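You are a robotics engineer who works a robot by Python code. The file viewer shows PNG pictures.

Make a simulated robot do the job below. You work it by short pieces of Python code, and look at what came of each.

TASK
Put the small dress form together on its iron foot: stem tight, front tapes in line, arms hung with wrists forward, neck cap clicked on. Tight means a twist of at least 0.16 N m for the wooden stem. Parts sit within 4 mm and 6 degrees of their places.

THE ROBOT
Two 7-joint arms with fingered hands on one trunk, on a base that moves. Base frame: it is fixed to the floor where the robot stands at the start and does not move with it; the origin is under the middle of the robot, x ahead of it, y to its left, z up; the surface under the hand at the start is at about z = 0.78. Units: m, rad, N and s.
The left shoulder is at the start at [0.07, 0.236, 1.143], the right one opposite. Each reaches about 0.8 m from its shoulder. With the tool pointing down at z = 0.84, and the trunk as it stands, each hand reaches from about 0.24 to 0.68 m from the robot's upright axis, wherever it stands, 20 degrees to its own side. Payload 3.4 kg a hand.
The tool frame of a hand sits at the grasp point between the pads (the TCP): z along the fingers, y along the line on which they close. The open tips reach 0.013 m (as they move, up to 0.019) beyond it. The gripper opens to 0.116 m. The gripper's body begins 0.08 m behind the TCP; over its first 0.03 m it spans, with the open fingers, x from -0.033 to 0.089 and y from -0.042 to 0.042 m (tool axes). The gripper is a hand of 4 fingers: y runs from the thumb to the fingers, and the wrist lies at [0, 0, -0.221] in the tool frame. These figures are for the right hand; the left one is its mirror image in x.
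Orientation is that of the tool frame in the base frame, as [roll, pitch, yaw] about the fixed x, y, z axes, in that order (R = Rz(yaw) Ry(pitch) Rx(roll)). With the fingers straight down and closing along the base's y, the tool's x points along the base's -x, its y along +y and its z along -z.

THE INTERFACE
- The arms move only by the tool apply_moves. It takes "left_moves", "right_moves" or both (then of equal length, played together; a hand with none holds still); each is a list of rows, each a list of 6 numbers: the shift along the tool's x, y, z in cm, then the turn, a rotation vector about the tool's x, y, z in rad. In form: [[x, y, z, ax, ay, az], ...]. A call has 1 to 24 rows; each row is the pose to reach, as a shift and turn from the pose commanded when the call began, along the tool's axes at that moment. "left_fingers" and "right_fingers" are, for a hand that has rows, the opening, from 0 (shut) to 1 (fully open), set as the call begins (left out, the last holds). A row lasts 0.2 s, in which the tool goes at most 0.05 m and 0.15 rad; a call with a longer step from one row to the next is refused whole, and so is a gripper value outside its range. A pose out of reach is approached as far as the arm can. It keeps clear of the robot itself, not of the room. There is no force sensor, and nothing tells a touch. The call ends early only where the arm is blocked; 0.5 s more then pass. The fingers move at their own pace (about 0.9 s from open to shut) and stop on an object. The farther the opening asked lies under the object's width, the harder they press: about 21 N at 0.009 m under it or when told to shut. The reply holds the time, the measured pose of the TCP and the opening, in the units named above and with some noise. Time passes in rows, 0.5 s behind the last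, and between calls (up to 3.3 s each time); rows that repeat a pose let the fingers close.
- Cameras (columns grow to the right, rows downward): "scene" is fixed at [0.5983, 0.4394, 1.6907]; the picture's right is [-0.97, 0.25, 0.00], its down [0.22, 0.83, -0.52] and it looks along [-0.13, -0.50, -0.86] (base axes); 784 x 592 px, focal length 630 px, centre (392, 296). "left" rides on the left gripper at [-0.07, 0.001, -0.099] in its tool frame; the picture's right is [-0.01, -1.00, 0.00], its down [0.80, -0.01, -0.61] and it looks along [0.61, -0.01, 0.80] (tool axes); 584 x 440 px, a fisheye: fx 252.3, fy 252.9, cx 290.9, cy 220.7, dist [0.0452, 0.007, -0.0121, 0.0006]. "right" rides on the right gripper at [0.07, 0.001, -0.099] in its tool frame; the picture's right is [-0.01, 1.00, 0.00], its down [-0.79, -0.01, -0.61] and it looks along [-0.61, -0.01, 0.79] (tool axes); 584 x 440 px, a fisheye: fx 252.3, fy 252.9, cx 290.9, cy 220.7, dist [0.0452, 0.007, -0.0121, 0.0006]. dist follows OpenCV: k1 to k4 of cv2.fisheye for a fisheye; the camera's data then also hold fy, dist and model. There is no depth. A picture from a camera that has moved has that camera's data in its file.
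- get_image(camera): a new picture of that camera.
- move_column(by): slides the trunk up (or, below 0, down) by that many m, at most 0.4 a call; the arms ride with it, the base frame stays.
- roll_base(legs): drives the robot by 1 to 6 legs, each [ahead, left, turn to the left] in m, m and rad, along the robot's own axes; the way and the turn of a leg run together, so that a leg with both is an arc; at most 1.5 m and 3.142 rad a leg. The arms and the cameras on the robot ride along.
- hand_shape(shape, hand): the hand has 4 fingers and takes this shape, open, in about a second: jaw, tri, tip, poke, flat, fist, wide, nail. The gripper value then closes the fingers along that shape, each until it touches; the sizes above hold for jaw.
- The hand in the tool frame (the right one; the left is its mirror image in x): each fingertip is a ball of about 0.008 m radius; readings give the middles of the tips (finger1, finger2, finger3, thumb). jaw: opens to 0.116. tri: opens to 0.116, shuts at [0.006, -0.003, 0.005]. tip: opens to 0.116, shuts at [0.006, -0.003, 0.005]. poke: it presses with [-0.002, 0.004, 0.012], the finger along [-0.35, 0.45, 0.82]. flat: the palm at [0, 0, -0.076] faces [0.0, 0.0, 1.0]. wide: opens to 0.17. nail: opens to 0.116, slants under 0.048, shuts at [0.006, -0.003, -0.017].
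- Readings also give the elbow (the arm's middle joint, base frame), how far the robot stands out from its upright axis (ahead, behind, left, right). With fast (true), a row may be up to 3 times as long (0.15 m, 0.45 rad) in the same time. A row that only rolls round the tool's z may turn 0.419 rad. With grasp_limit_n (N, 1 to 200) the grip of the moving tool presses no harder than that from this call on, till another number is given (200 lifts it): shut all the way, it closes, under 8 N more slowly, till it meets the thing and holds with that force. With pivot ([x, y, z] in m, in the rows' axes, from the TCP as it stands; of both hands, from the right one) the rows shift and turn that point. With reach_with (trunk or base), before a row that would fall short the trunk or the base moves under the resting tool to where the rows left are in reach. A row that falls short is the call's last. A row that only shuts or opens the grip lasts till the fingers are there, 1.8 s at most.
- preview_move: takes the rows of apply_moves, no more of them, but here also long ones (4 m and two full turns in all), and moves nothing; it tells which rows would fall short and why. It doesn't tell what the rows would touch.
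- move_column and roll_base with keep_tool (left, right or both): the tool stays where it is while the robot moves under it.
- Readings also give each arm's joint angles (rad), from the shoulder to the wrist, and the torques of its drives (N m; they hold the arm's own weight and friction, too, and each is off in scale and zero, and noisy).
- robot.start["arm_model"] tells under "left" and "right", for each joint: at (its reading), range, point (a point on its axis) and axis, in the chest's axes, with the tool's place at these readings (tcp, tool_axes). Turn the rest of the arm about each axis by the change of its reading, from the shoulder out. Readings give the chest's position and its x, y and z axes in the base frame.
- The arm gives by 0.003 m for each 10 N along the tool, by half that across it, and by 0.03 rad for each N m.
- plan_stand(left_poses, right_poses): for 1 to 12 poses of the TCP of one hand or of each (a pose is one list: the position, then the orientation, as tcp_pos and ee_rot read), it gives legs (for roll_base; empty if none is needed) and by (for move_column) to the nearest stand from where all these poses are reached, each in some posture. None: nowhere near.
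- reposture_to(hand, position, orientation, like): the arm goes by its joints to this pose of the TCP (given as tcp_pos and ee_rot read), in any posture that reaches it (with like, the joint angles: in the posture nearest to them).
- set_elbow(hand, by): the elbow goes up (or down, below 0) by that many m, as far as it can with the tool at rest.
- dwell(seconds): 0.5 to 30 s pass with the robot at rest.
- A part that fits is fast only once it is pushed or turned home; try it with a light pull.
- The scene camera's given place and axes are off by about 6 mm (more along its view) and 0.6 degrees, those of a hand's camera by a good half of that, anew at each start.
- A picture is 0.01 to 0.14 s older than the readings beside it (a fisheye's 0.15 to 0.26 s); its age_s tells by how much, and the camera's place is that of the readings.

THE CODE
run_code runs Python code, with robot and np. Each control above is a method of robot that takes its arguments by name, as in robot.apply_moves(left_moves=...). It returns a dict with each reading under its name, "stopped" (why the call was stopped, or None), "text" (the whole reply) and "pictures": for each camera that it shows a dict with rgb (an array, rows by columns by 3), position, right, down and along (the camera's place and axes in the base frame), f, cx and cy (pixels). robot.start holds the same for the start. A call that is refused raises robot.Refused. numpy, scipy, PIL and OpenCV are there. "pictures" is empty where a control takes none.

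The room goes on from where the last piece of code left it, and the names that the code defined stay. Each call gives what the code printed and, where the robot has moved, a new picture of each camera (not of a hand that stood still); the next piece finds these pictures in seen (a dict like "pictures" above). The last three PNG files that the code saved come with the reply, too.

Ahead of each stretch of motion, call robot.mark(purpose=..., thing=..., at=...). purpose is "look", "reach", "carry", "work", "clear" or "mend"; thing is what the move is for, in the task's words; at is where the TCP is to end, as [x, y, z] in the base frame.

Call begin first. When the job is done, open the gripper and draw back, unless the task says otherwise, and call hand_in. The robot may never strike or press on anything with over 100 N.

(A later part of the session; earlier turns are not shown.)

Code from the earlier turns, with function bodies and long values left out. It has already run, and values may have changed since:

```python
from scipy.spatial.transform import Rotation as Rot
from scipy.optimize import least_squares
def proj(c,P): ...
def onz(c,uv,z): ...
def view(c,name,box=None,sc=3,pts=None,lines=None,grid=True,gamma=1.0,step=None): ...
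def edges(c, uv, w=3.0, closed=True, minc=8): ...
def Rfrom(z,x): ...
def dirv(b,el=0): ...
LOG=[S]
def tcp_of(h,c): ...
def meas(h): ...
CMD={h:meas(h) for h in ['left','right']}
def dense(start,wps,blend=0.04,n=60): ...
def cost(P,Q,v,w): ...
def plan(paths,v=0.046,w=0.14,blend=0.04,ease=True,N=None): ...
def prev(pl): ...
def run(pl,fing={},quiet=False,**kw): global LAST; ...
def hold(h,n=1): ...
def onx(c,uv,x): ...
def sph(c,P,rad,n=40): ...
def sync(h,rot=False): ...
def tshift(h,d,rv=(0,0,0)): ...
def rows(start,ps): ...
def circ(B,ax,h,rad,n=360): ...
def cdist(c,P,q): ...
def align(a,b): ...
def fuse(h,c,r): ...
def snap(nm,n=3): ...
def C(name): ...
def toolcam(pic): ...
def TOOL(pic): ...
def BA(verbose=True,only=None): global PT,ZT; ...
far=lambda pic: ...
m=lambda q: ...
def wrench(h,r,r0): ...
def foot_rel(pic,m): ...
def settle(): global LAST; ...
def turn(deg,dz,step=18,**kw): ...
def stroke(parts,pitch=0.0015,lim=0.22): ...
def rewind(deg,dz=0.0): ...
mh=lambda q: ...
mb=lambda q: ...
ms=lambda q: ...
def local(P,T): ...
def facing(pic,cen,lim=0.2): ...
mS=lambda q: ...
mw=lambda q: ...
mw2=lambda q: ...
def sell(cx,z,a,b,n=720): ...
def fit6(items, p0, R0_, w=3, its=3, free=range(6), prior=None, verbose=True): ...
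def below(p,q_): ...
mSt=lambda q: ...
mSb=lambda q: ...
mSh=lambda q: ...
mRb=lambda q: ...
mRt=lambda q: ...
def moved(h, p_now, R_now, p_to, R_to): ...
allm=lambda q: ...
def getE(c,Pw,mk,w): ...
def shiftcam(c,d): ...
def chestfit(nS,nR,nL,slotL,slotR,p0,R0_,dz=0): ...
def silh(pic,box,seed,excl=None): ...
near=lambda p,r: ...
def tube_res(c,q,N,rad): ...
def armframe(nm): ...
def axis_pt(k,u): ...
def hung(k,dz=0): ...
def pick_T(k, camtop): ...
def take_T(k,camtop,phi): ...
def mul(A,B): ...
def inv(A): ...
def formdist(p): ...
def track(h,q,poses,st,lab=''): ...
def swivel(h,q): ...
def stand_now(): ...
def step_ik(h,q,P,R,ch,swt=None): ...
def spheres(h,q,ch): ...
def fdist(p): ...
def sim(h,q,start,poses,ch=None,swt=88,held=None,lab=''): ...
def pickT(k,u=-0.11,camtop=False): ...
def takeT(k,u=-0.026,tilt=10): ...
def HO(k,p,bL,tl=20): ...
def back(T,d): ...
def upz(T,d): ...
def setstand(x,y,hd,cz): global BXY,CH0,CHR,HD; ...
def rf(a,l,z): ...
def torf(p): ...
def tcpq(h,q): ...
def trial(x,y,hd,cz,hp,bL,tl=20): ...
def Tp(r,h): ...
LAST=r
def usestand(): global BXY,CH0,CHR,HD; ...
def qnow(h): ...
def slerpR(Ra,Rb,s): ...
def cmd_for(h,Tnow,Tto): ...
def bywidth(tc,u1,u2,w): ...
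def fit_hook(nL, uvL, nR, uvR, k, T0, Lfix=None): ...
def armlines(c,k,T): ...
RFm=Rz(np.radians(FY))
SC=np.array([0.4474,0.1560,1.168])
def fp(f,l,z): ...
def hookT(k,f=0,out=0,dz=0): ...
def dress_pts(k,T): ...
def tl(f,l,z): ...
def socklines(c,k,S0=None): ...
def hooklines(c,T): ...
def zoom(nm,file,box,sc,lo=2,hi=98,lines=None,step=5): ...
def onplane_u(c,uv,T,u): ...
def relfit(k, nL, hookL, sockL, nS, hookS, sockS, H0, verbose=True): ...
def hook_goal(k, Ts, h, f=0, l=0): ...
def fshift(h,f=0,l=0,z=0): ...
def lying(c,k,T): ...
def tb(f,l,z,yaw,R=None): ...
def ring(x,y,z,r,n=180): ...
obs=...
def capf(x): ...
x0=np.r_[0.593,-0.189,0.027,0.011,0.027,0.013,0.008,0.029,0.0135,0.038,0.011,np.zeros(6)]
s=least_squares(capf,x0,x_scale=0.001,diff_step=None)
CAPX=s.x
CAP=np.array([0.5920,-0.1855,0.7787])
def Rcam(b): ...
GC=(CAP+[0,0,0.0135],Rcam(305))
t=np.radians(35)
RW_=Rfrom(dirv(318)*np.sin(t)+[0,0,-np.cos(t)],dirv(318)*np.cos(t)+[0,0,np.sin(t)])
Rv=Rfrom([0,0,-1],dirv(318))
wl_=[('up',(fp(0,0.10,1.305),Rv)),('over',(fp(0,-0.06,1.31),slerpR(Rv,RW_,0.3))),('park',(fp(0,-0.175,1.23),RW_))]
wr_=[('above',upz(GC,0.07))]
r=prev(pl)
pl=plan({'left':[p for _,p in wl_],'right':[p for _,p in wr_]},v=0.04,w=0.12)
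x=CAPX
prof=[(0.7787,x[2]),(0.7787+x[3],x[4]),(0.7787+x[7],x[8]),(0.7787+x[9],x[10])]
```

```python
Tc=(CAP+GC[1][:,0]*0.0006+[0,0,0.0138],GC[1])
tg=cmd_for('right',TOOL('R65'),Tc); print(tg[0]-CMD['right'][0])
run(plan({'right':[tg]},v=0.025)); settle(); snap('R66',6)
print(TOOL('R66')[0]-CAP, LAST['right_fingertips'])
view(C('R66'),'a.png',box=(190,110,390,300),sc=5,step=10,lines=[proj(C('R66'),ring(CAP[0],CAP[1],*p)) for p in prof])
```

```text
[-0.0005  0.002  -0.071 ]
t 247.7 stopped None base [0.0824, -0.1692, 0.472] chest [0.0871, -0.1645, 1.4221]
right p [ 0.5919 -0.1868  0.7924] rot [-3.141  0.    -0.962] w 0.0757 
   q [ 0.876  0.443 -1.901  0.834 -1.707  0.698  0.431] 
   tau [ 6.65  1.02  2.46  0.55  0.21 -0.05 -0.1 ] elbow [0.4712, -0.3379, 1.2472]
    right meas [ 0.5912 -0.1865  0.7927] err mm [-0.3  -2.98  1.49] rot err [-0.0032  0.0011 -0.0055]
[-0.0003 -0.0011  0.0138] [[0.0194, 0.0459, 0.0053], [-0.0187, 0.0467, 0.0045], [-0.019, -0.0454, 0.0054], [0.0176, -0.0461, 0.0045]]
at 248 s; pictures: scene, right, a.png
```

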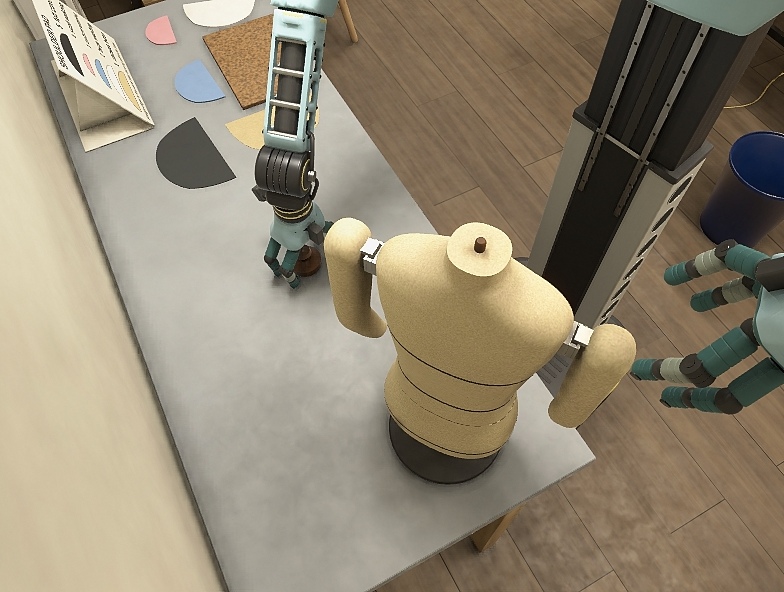

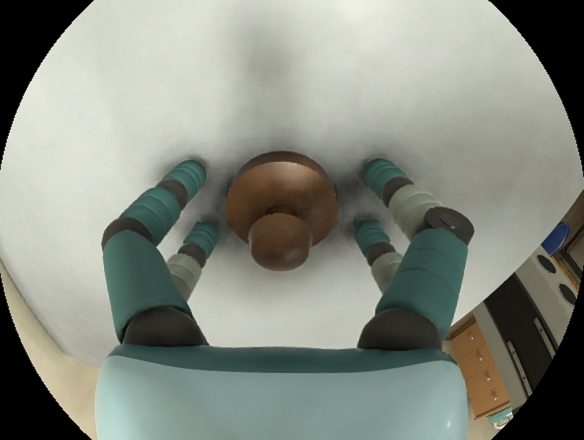

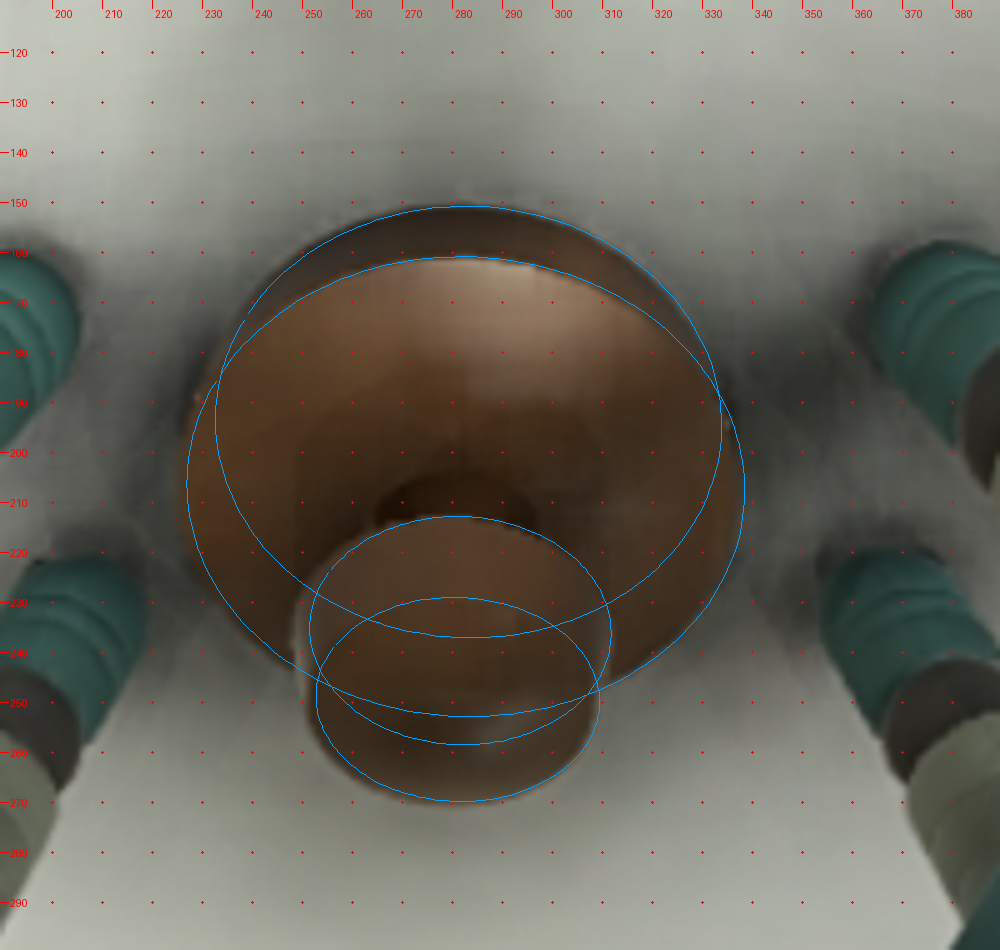

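```python
tg=tshift('right',(0,-0.0014,-0.0013))
run({'right':[tg]},quiet=True)
run(hold('right',1),{'right':0.0}); settle(); snap('R67',6)
print(TOOL('R67')[0]-CAP, LAST['right_fingertips'])
view(C('R67'),'a.png',box=(190,110,390,300),sc=5,step=10,lines=[proj(C('R67'),ring(CAP[0],CAP[1],*p)) for p in prof])
```

```text
t 249.7 stopped None base [0.0824, -0.1692, 0.472] chest [0.0877, -0.1639, 1.4209]
right p [ 0.5947 -0.1859  0.7934] rot [-3.14  -0.003 -0.962] w 0.0604 
   q [ 0.878  0.442 -1.901  0.833 -1.707  0.698  0.433] 
   tau [ 9.56  2.31  2.89  0.38  0.12 -0.21 -0.03] elbow [0.4687, -0.34, 1.246]
    right meas [ 0.594  -0.1872  0.7918] err mm [ 1.3  -4.51 -0.69] rot err [-0.0041 -0.0021 -0.0045]
[ 0.0017 -0.0011  0.0138] [[0.0191, 0.0333, 0.003], [-0.0187, 0.0344, 0.0043], [-0.019, -0.0331, 0.0041], [0.0181, -0.0306, 0.0037]]
at 250 s; pictures: scene, right, a.png
```

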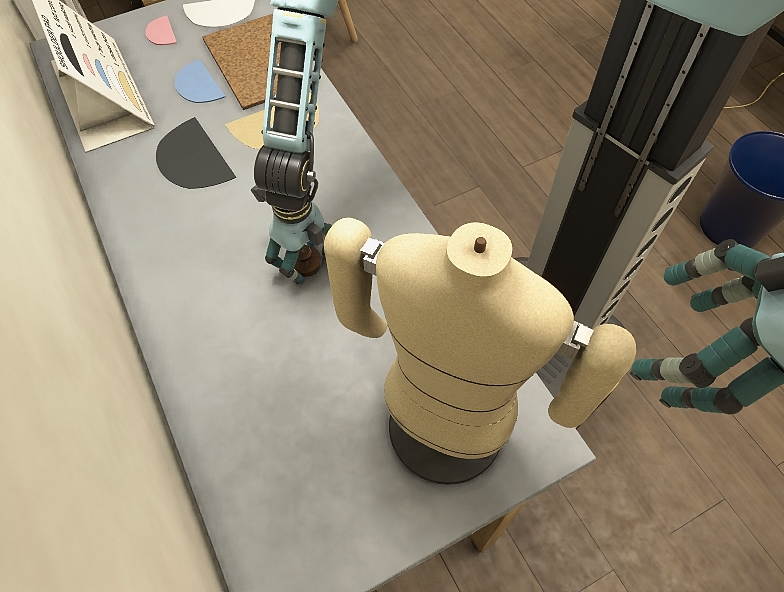

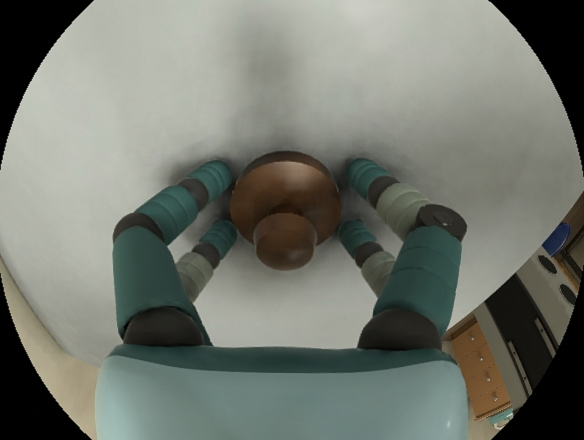

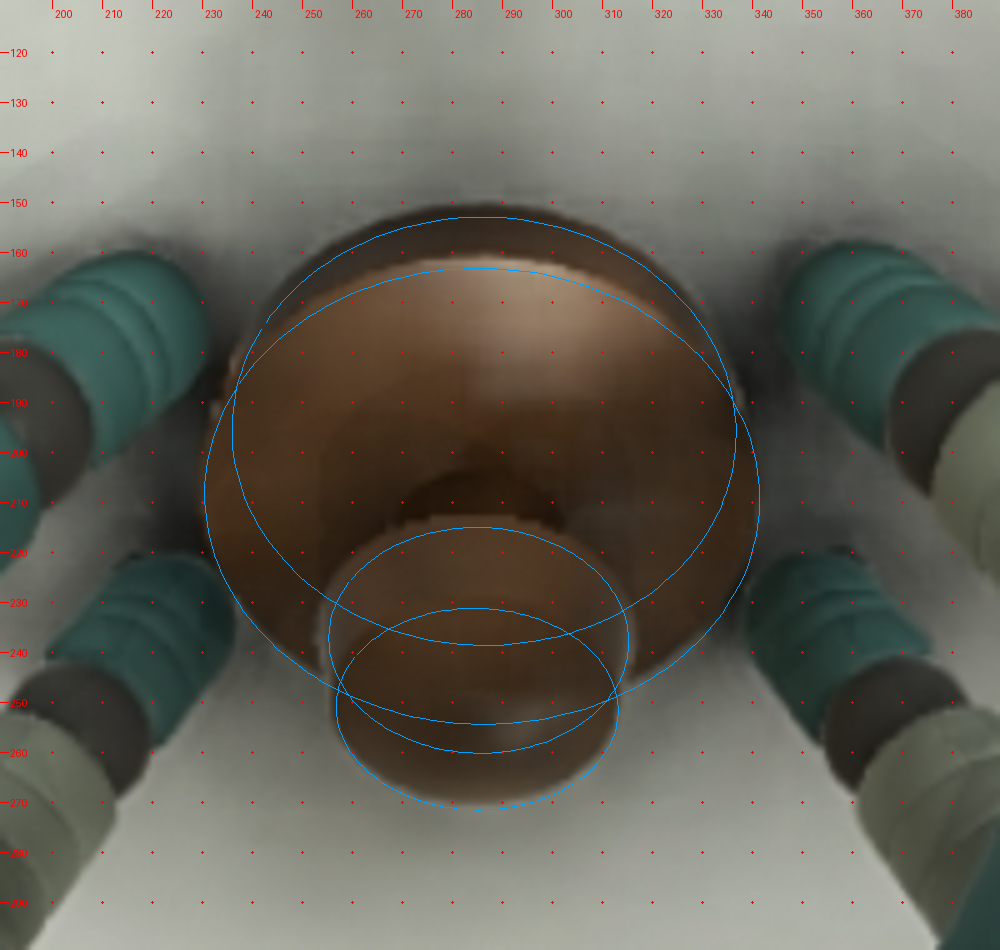

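```python
print(LAST['t'],LAST['right_width'])
settle(); print(LAST['t'],LAST['right_width'],LAST['right_fingertips'],LAST['right_joint torques'],LAST['right_tcp_pos'])
snap('R68',6)
view(C('R68'),'a.png',box=(190,110,390,300),sc=5,step=10)
```

```text
250.2 0.0487
250.7 0.0415 [[0.0191, 0.0333, 0.003], [-0.0187, 0.0333, 0.004], [-0.0185, -0.027, 0.0041], [0.0181, -0.0254, 0.0054]] [7.42, 2.08, 2.21, 0.33, 0.19, 0.06, 0.01] [0.5945, -0.1857, 0.7926]
at 251 s; pictures: scene, right, a.png
```

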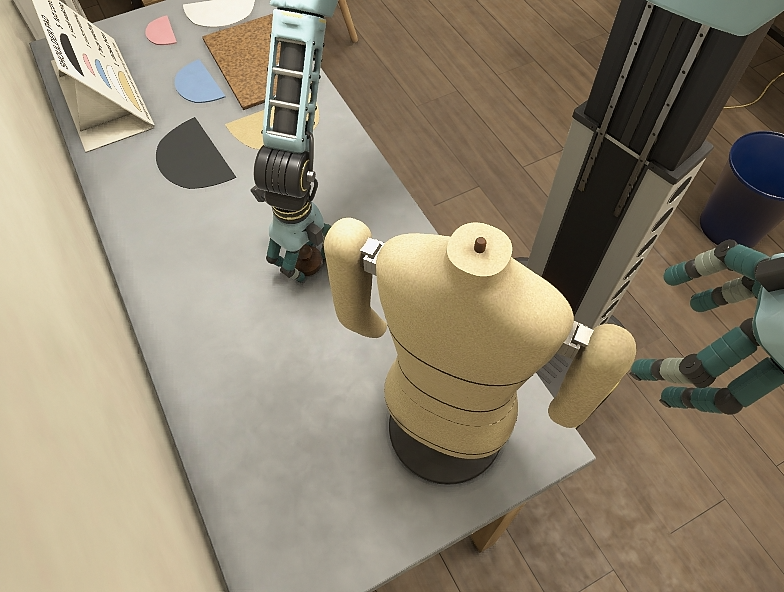

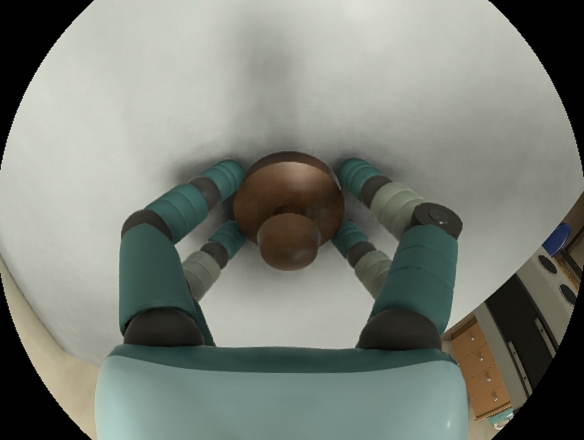

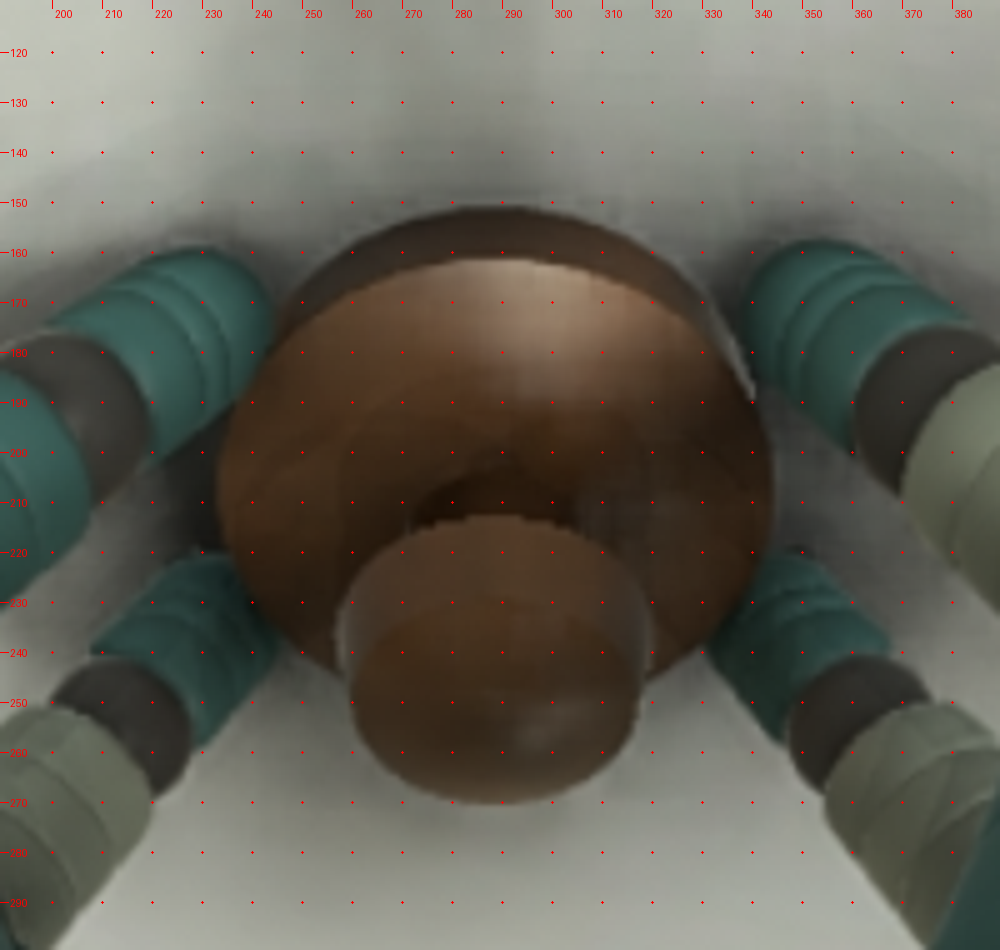

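```python
r=robot.dwell(seconds=1.0); LOG.append(r); LAST=r; print(LAST['t'],LAST['right_width'],LAST['right_fingertips'],LAST['right_joint torques'],LAST['right_tcp_pos'])
snap('R69',6)
view(C('R69'),'a.png',box=(190,110,390,300),sc=5,step=10)
```

```text
251.7 0.0378 [[0.0188, 0.0304, 0.0042], [-0.019, 0.0298, 0.0038], [-0.0186, -0.0214, 0.0041], [0.0177, -0.0233, 0.0026]] [8.73, 1.82, 3.14, -0.51, -0.02, -0.25, -0.09] [0.5932, -0.1864, 0.7933]
at 252 s; pictures: scene, right, a.png
```

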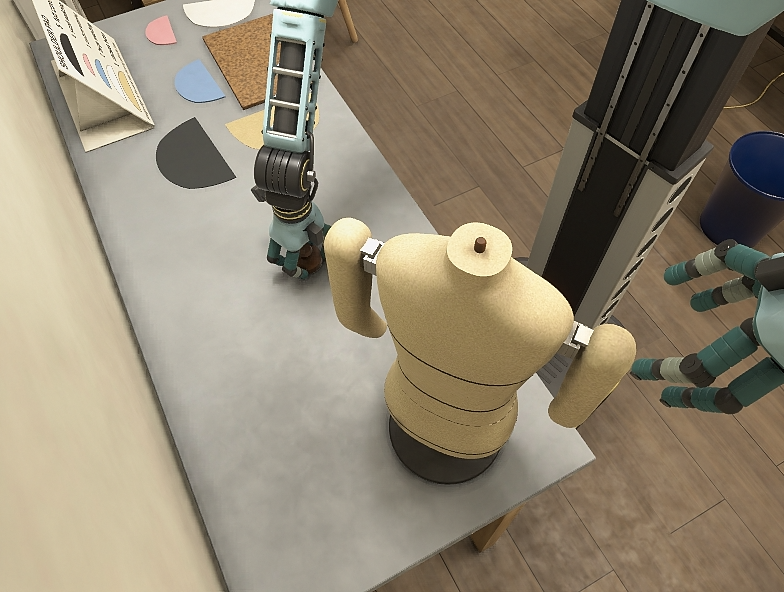

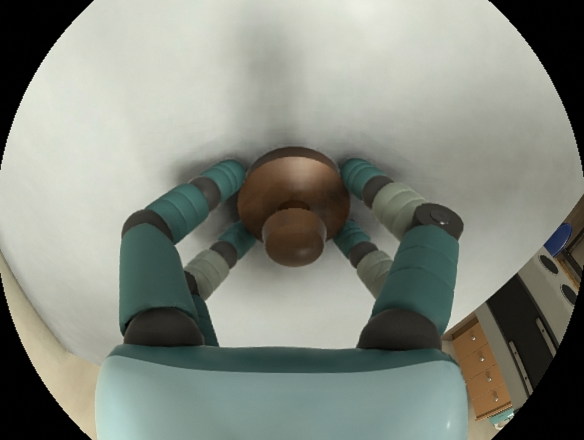

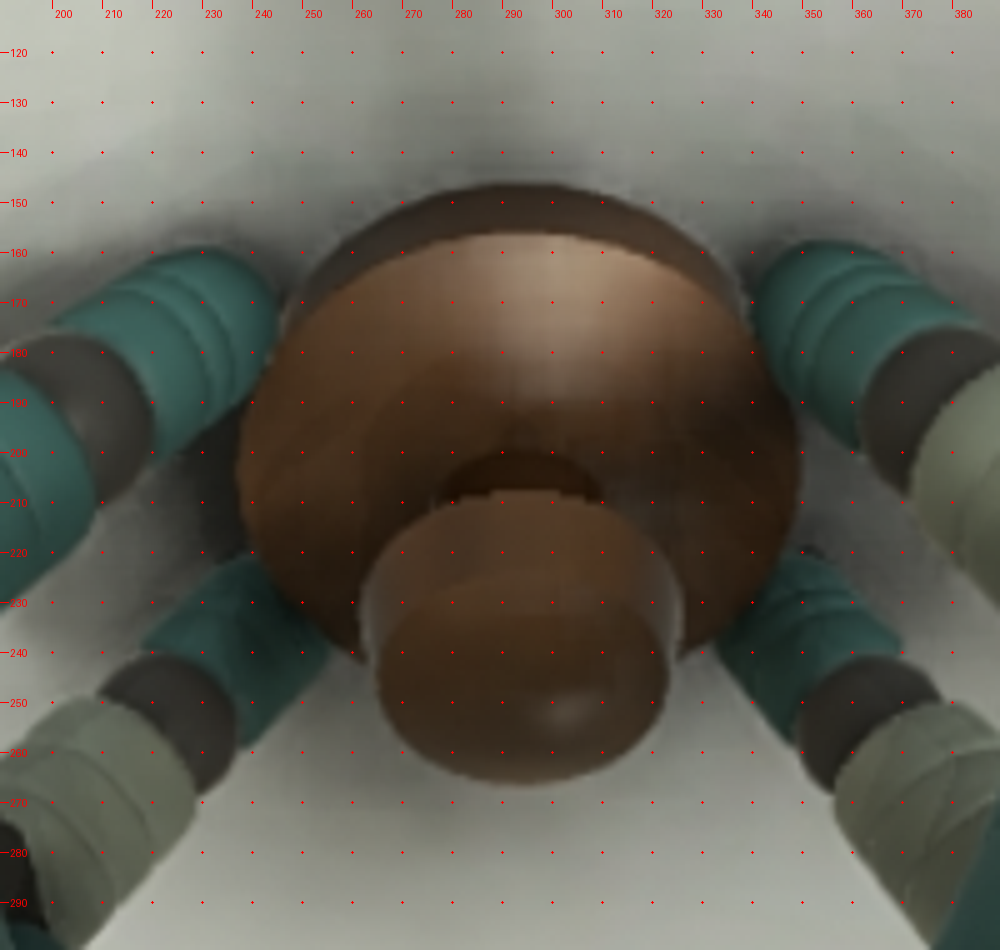

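```python
robot.mark(purpose='carry',thing="neck cap",at=[0.448,0.158,1.255])
P,R=CMD['right']
run({'right':[(P+[0,0,0.004],R),(P+[0,0,0.011],R),(P+[0,0,0.02],R)]}); settle(); print(LAST['right_width'],LAST['right_fingertips'])
snap('R70',8); snap('S70',4)
zoom('R70','a.png',(215,130,375,280),6.5,1,99)
view(C('S70'),'b.png',box=(260,215,350,295),sc=10)
```

```text
t 252.9 stopped None base [0.0824, -0.1692, 0.472] chest [0.0876, -0.1654, 1.4214]
right p [ 0.5944 -0.1857  0.8101] rot [-3.137 -0.003 -0.961] w 0.0378 
   q [ 0.934  0.51  -1.923  0.976 -1.761  0.724  0.524] 
   tau [10.75  2.16  4.41  0.62  0.17 -0.17 -0.06] elbow [0.4802, -0.3544, 1.2623]
    right meas [ 0.5933 -0.1854  0.8114] err mm [ 0.66 -2.69 -1.12] rot err [-0.004  -0.0028 -0.0023]
0.0378 [[0.0188, 0.0304, 0.0042], [-0.019, 0.0298, 0.0038], [-0.0195, -0.0198, 0.0042], [0.0179, -0.022, 0.0029]]
at 253 s; pictures: scene, right, a.png, b.png
```

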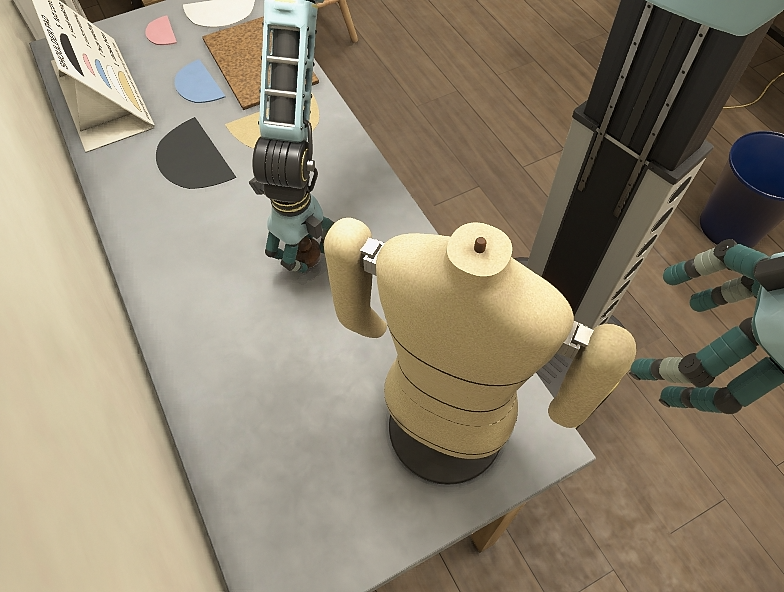

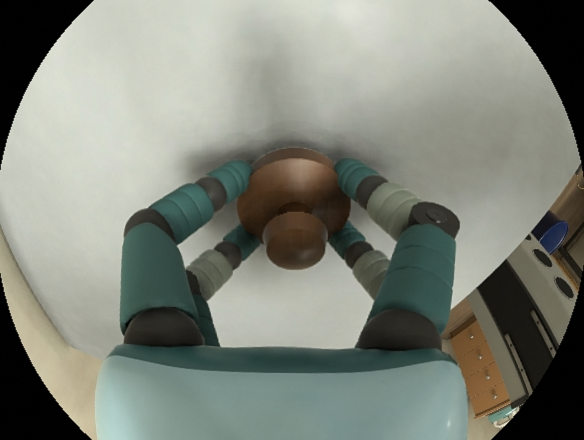

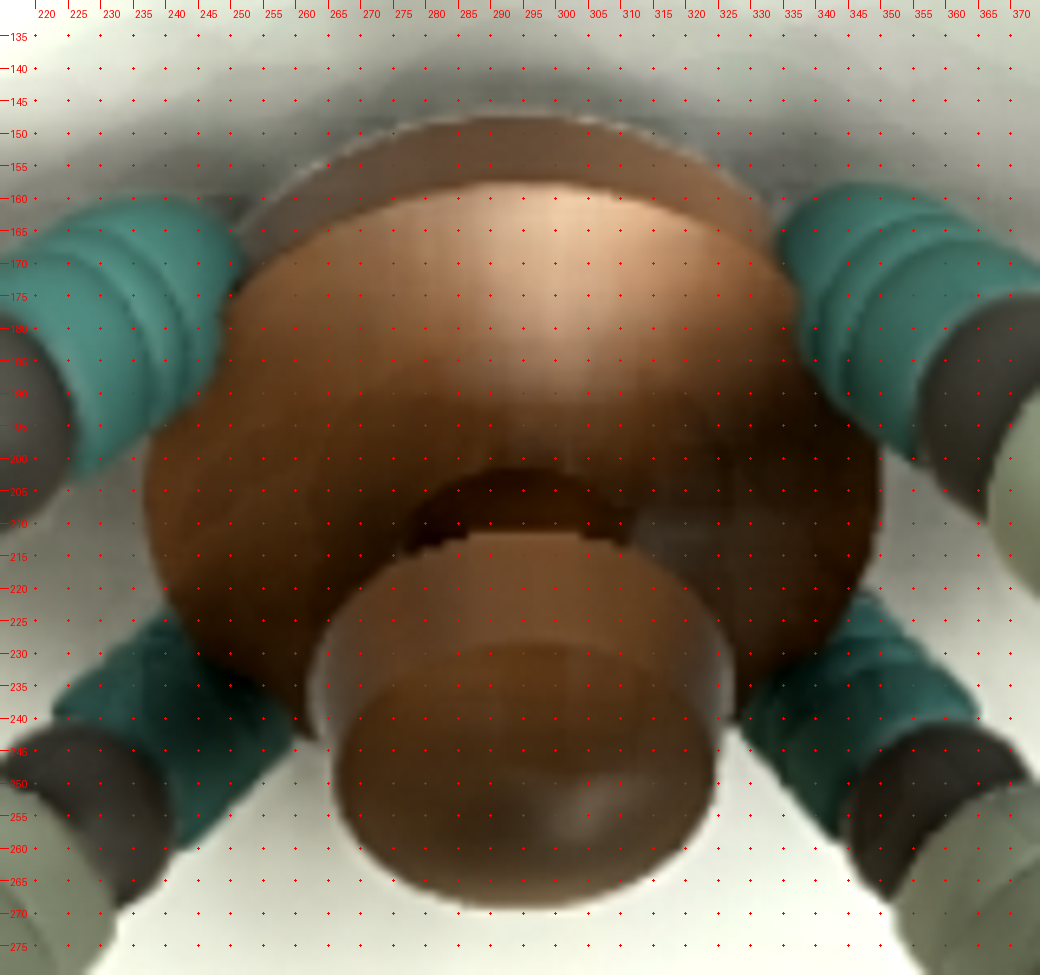

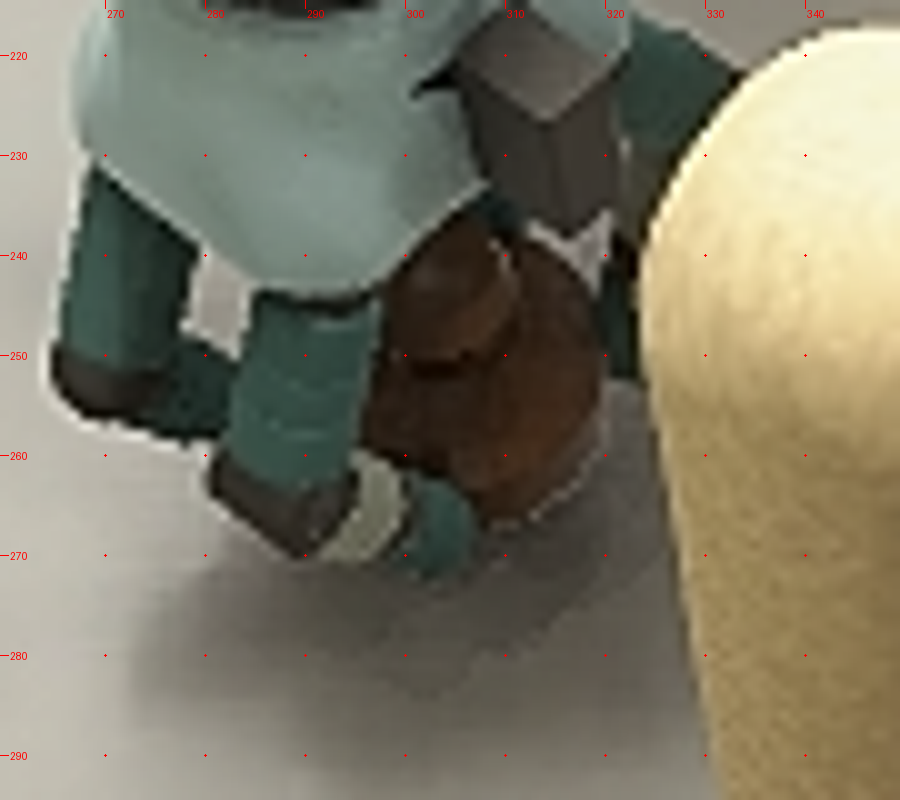

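```python
PROF={'bot':(0.0,0.0277),'top':(0.013,0.0277),'k1':(0.0316,0.0135),'k2':(0.0401,0.0118)}
def cap_ring(T,key,n=720):
    z,r_=PROF[key]; return ring(0,0,z,r_,n)@T[1].T+T[0]
def fit_cap(nm,d,T0):
    tc=toolcam(nm)
    def get(x): return T0[0]+x[:3],Rot.from_rotvec([x[3],x[4],0]).as_matrix()@T0[1]
    def f(x):
        T=get(x); res=[]
        for k,uv in d.items():
            pr=proj(tc,cap_ring(T,k,1440)); cen=pr.mean(0)
            for u in uv:
                i=np.argmin(np.linalg.norm(pr-u,axis=1)); t=pr[(i+1)%1440]-pr[i-1]; n_=np.array([t[1],-t[0]])/np.linalg.norm(t)
                res.append((np.array(u)-pr[i])@n_/0.5)
        return np.r_[res,x[3:]/0.1]
    s=least_squares(f,np.zeros(5),x_scale=0.001,diff_step=None); print(s.x.round(4),'res',f(s.x).round(1)); return get(s.x)
Tc0=(np.array([0.002,0.004,0.013]),np.diag([1.,-1,-1]))
d70={'bot':[(256,160),(266,153.5),(280,148.7),(294,147.3),(308,148.8),(320,153),(330,160)],
     'top':[(253,172.5),(264,164.5),(278,159.2),(293,157.3),(308,159.3),(322,164.7),(333,172),(236.7,202),(238.3,215),(349.8,202),(348,215),(255,238.8),(333,236.3)],
     'k1':[(262,236),(327.6,236),(270,219.5),(280,213.8),(295,211.2),(310,213.8),(320,220)],
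     'k2':[(276,235),(295,228),(313,234),(266,250),(324.3,250),(278,266.3),(295,269.3),(311,266)]}
TC=fit_cap('R70',d70,Tc0); print(TC)
for tip in LAST['right_fingertips']:
    v=TC[1].T@(np.array(tip)-TC[0]); print('tip r %.4f h %.4f'%(np.hypot(v[0],v[1]),v[2]))
zoom('R70','a.png',(215,130,375,280),6.5,1,99,lines=[proj(toolcam('R70'),cap_ring(TC,k)) for k in PROF])
```

```text
[ 0.0001  0.0004 -0.0011  0.0122  0.0224] res [ 0.2  0.5  1.1  1.2  0.6  0.1  0.6  0.1 -1.3 -1.8 -1.8 -0.6  0.8  1.5  0.1  1.1  0.1  0.4  0.8  1.  -2.  -3.7 -1.2 -0.5  0.  -0.3 -0.7  2.  -1.   2.7  0.4 -0.4 -0.3  0.7 -0.1  0.1  0.2]
(array([0.0021, 0.0044, 0.0119]), array([[ 0.9997, -0.0001, -0.0224],
       [ 0.0001, -0.9999,  0.0122],
       [-0.0224, -0.0122, -0.9997]]))
tip r 0.0309 h 0.0076
tip r 0.0328 h 0.0089
tip r 0.0324 h 0.0079
tip r 0.0309 h 0.0083
at 253 s; pictures: a.png
```

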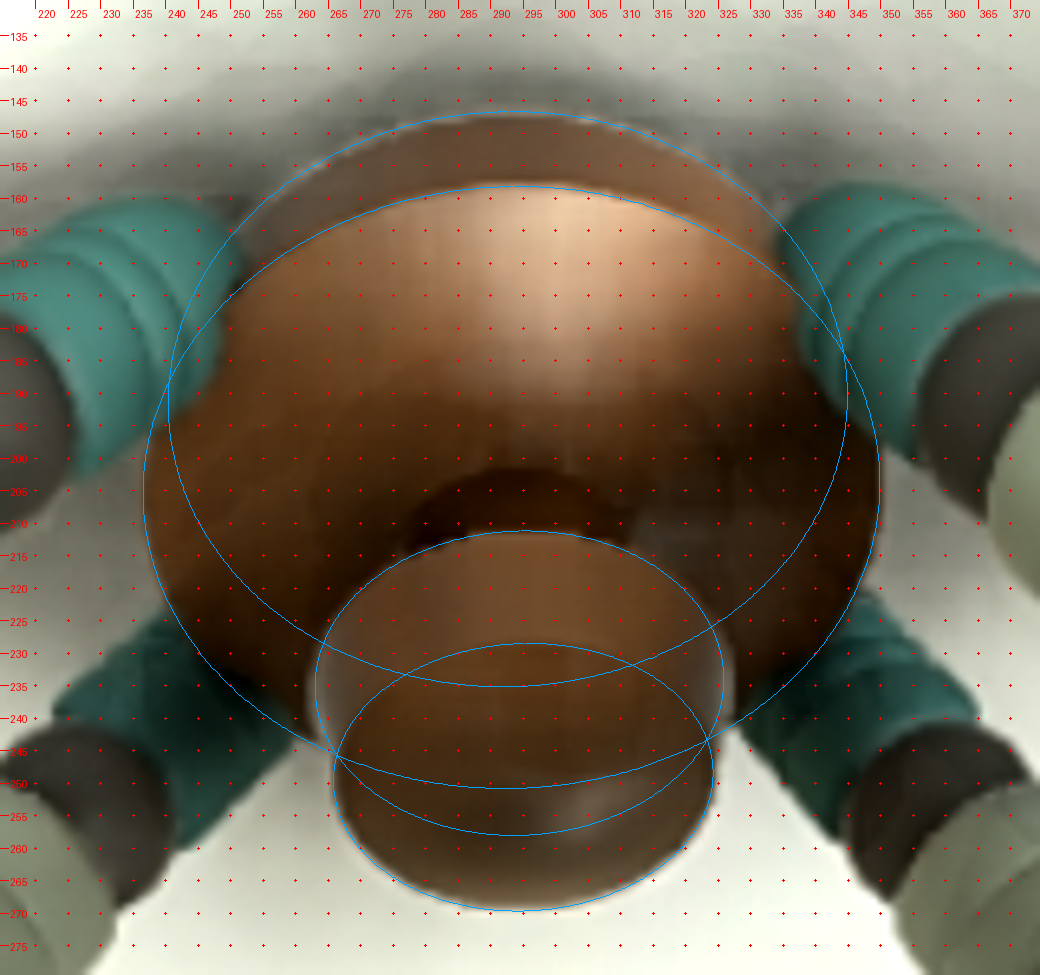

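```python
snap('L70',8); snap('S70',8)
def fit_neck(nS):
    c=C(nS); x=np.array([0.448,0.158,0.0275])
    for it in range(3):
        uv=proj(c,ring(x[0],x[1],1.2435,x[2],72)); E=edges(c,uv,w=2.5,minc=4)
        print(type(E), [np.shape(e) for e in E] if isinstance(E,tuple) else np.shape(E)); break
fit_neck('S70')
zoom('S70','a.png',(440,212,520,288),13,1,99,lines=[proj(C('S70'),ring(0.448,0.158,1.2435,0.0275)),proj(C('S70'),ring(0.448,0.158,1.255,0.0047))])
zoom('L70','b.png',(255,250,330,300),13,1,99,lines=[proj(C('L70'),ring(0.448,0.158,1.2435,0.0275)),proj(C('L70'),ring(0.448,0.158,1.255,0.0047))])
```

```text
<class 'tuple'> [(72, 2), (72,)]
at 253 s; pictures: a.png, b.png
```

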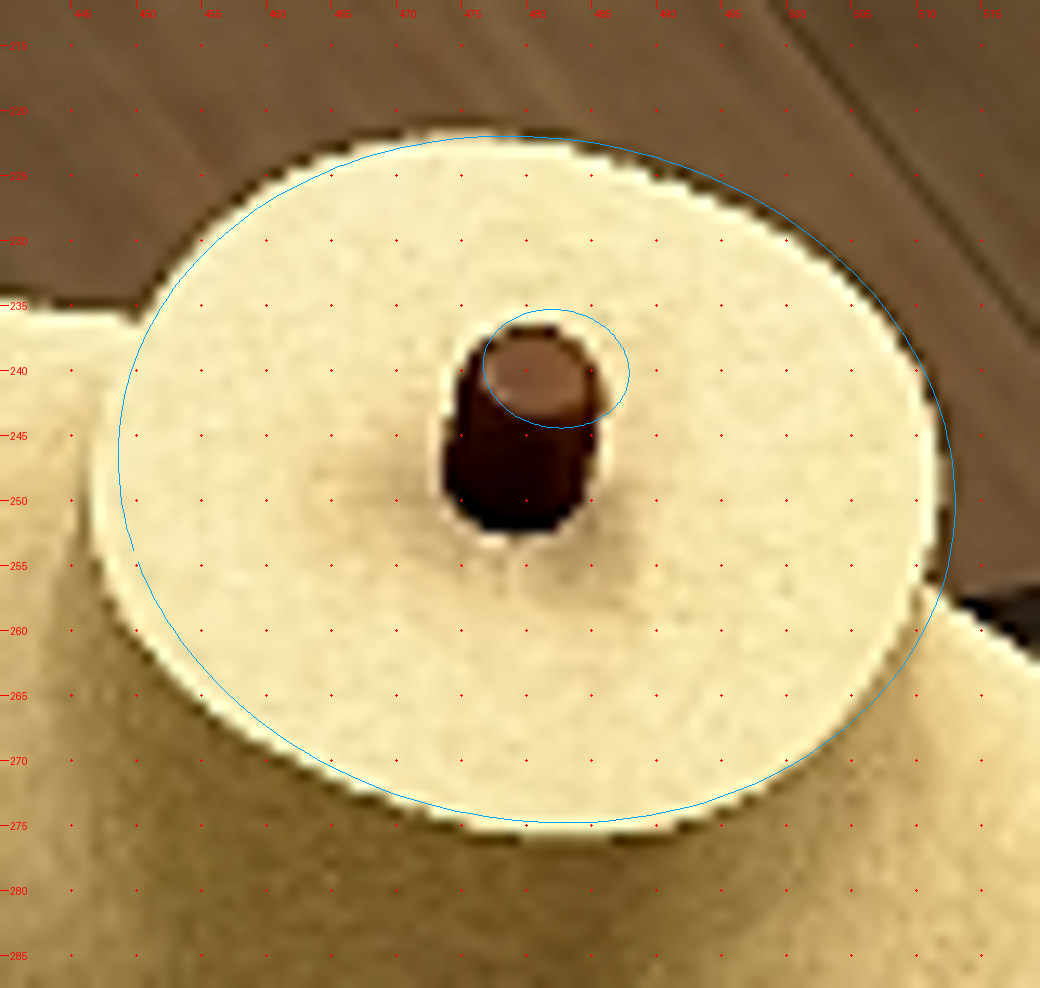

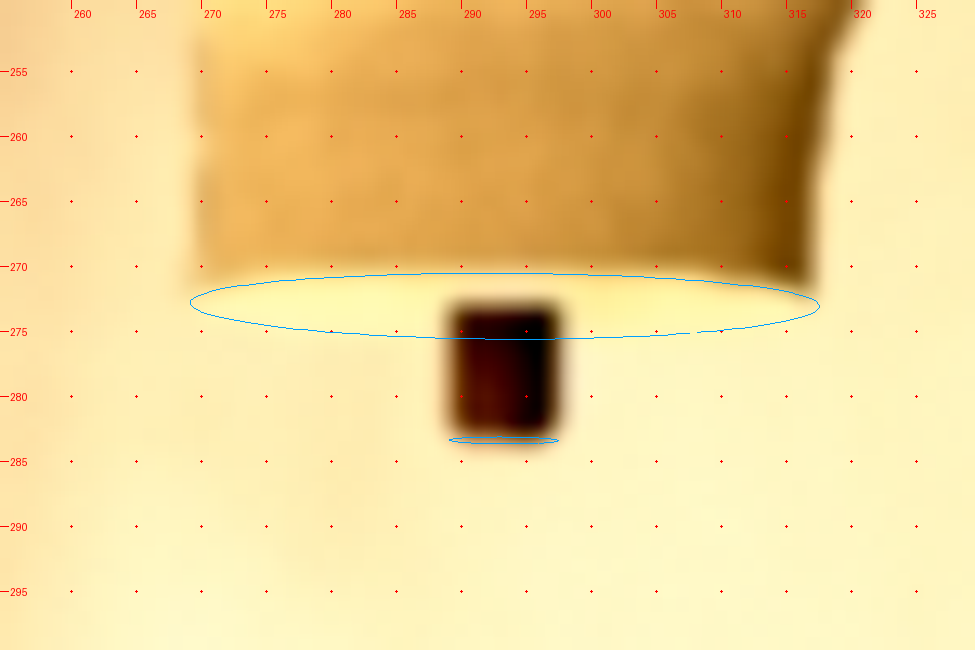

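```python
NK=onz(C('S70'),(479.3,248.3),1.2433); print(NK, onz(C('S70'),(480.6,240.2),1.2548), proj(C('L70'),NK))
usestand()
def capgoal(z,off=(0,0),N=None):
    N=NK if N is None else N
    Rt=Rcam(318); Rc=Rt@TC[1]                      # cap frame with the tool upright
    ax=np.cross(Rc[:,2],[0,0,1]); Rc=Rot.from_rotvec(ax).as_matrix()@Rc
    return mul((np.r_[N[:2]+off,z],Rc),inv(TC))
hv=capgoal(1.2625)
wr_=[('lift',(np.array([0.592,-0.165,0.95]),CMD['right'][1])),('via',(fp(0.015,0.215,1.275),slerpR(CMD['right'][1],hv[1],0.7))),('v2',upz((hv[0]+0.03*dirv(318),hv[1]),0.016)),('hover',hv)]
sim('right',qnow('right'),CMD['right'],wr_,swt=100)
pl=plan({'right':[p for _,p in wr_]},v=0.045,blend=0.04); r=prev(pl)
HA_h=hookT('A')
for T in pl['right']:
    print(T[0].round(3),'form',round(fdist(T[0]+[0,0,-0.012])-0.0,3),'armA',round(min(np.linalg.norm(T[0]+[0,0,dz]-p)-r_ for p,r_,_ in dress_pts('A',HA_h) for dz in (0,0.05,0.1,0.15)),3))
```

```text
[0.4493 0.1582 1.2433] [0.4494 0.1578 1.2548] [[294.1918 273.2113]]
   r lift      err 0.000 0.00 marg 0.70 j3 form 0.210 fore wall 0.23  q [ 1.16  0.78 -1.8   1.53 -1.88  1.04  0.72] sw -99
   r via       err 0.000 0.00 marg 0.41 j6 form 0.123 tip wall 0.18  q [ 1.81  0.38 -1.69  1.3  -1.33  1.6   0.62] sw -100
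   r v2        err 0.000 0.00 marg 0.23 j2 form 0.035 tip wall 0.19  q [ 1.81 -0.17 -1.61  0.91 -1.31  1.64  0.73] sw -101
   r hover     err 0.000 0.00 marg 0.13 j2 form 0.020 tip wall 0.27  q [ 1.78 -0.27 -1.62  0.84 -1.33  1.62  0.75] sw -100
18 rows; every row is in reach
right fingertips at the last pose, as now bent (base frame): [[0.446, 0.126, 1.27], [0.418, 0.152, 1.271], [0.451, 0.189, 1.27], [0.48, 0.165, 1.27]]
[ 0.593 -0.18   0.836] form 0.278 armA 0.209
[ 0.592 -0.174  0.879] form 0.264 armA 0.204
[ 0.592 -0.168  0.921] form 0.256 armA 0.198
[ 0.592 -0.157  0.963] form 0.246 armA 0.194
[ 0.593 -0.139  1.002] form 0.232 armA 0.181
[ 0.593 -0.119  1.04 ] form 0.224 armA 0.164
[ 0.594 -0.1    1.078] form 0.207 armA 0.144
[ 0.595 -0.08   1.117] form 0.185 armA 0.125
[ 0.595 -0.06   1.155] form 0.168 armA 0.107
[ 0.596 -0.041  1.193] form 0.153 armA 0.092
[ 0.596 -0.021  1.231] form 0.148 armA 0.093
[0.592 0.002 1.266] form 0.145 armA 0.102
[0.568 0.035 1.279] form 0.123 armA 0.095
[0.539 0.067 1.282] form 0.099 armA 0.095
[0.511 0.099 1.286] form 0.066 armA 0.109
[0.483 0.132 1.288] form 0.037 armA 0.133
[0.461 0.154 1.281] form 0.017 armA 0.149
[0.451 0.163 1.274] form 0.007 armA 0.154
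at 253 s; pictures: scene
```

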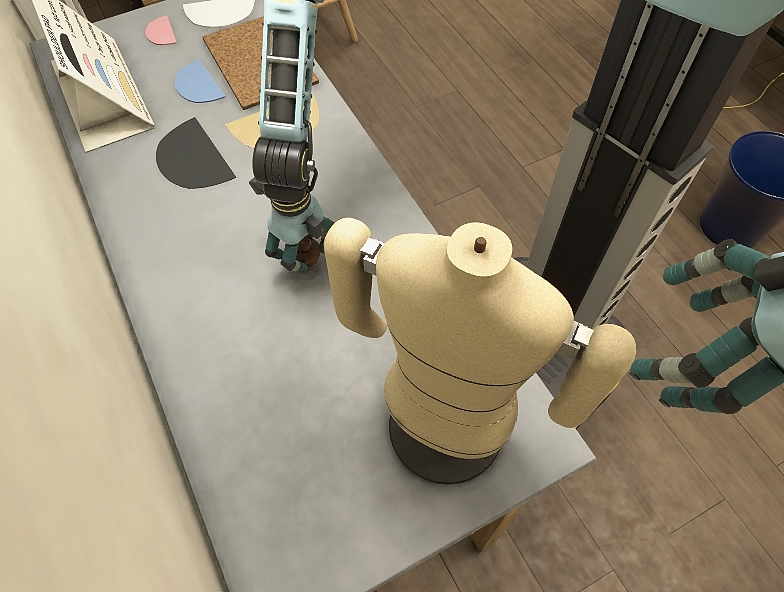

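```python
assert 'every row is in reach' in r['text']
robot.mark(purpose='carry',thing="neck cap",at=capgoal(1.2433)[0].tolist())
run(pl); settle(); snap('R71',8); snap('L71',8); snap('S71',8)
Tw=mul(TOOL('R71'),TC); print('cap rel neck',RFm.T@(Tw[0]-NK),Tw[1][:,2],LAST['right_fingertips'])
zoom('L71','a.png',(250,255,340,335),12,1,99)
zoom('S71','b.png',(435,185,535,290),10,1,99)
zoom('R71','c.png',(215,115,375,280),6,1,99)
```

```text
t 258.5 stopped None base [0.0824, -0.1692, 0.472] chest [0.0885, -0.1635, 1.4259]
right p [0.4522 0.1615 1.2731] rot [ 3.129  0.021 -0.735] w 0.0365 
   q [ 1.749 -0.239 -1.58   0.894 -1.381  1.628  0.777] 
   tau [12.15  1.29  5.43 -1.1   0.17 -0.11 -0.08] elbow [0.4422, -0.1472, 1.4724]
    right meas [0.4523 0.1632 1.2731] err mm [ 1.3   0.39 -1.33] rot err [ 0.0007  0.0006 -0.0007]
cap rel neck [-0.0009  0.0012  0.0181] [0.0011 0.0008 1.    ] [[0.0187, 0.0289, 0.0038], [-0.0193, 0.0287, 0.0033], [-0.0192, -0.0206, 0.004], [0.019, -0.0228, 0.0049]]
at 259 s; pictures: scene, right, a.png, b.png, c.png
```

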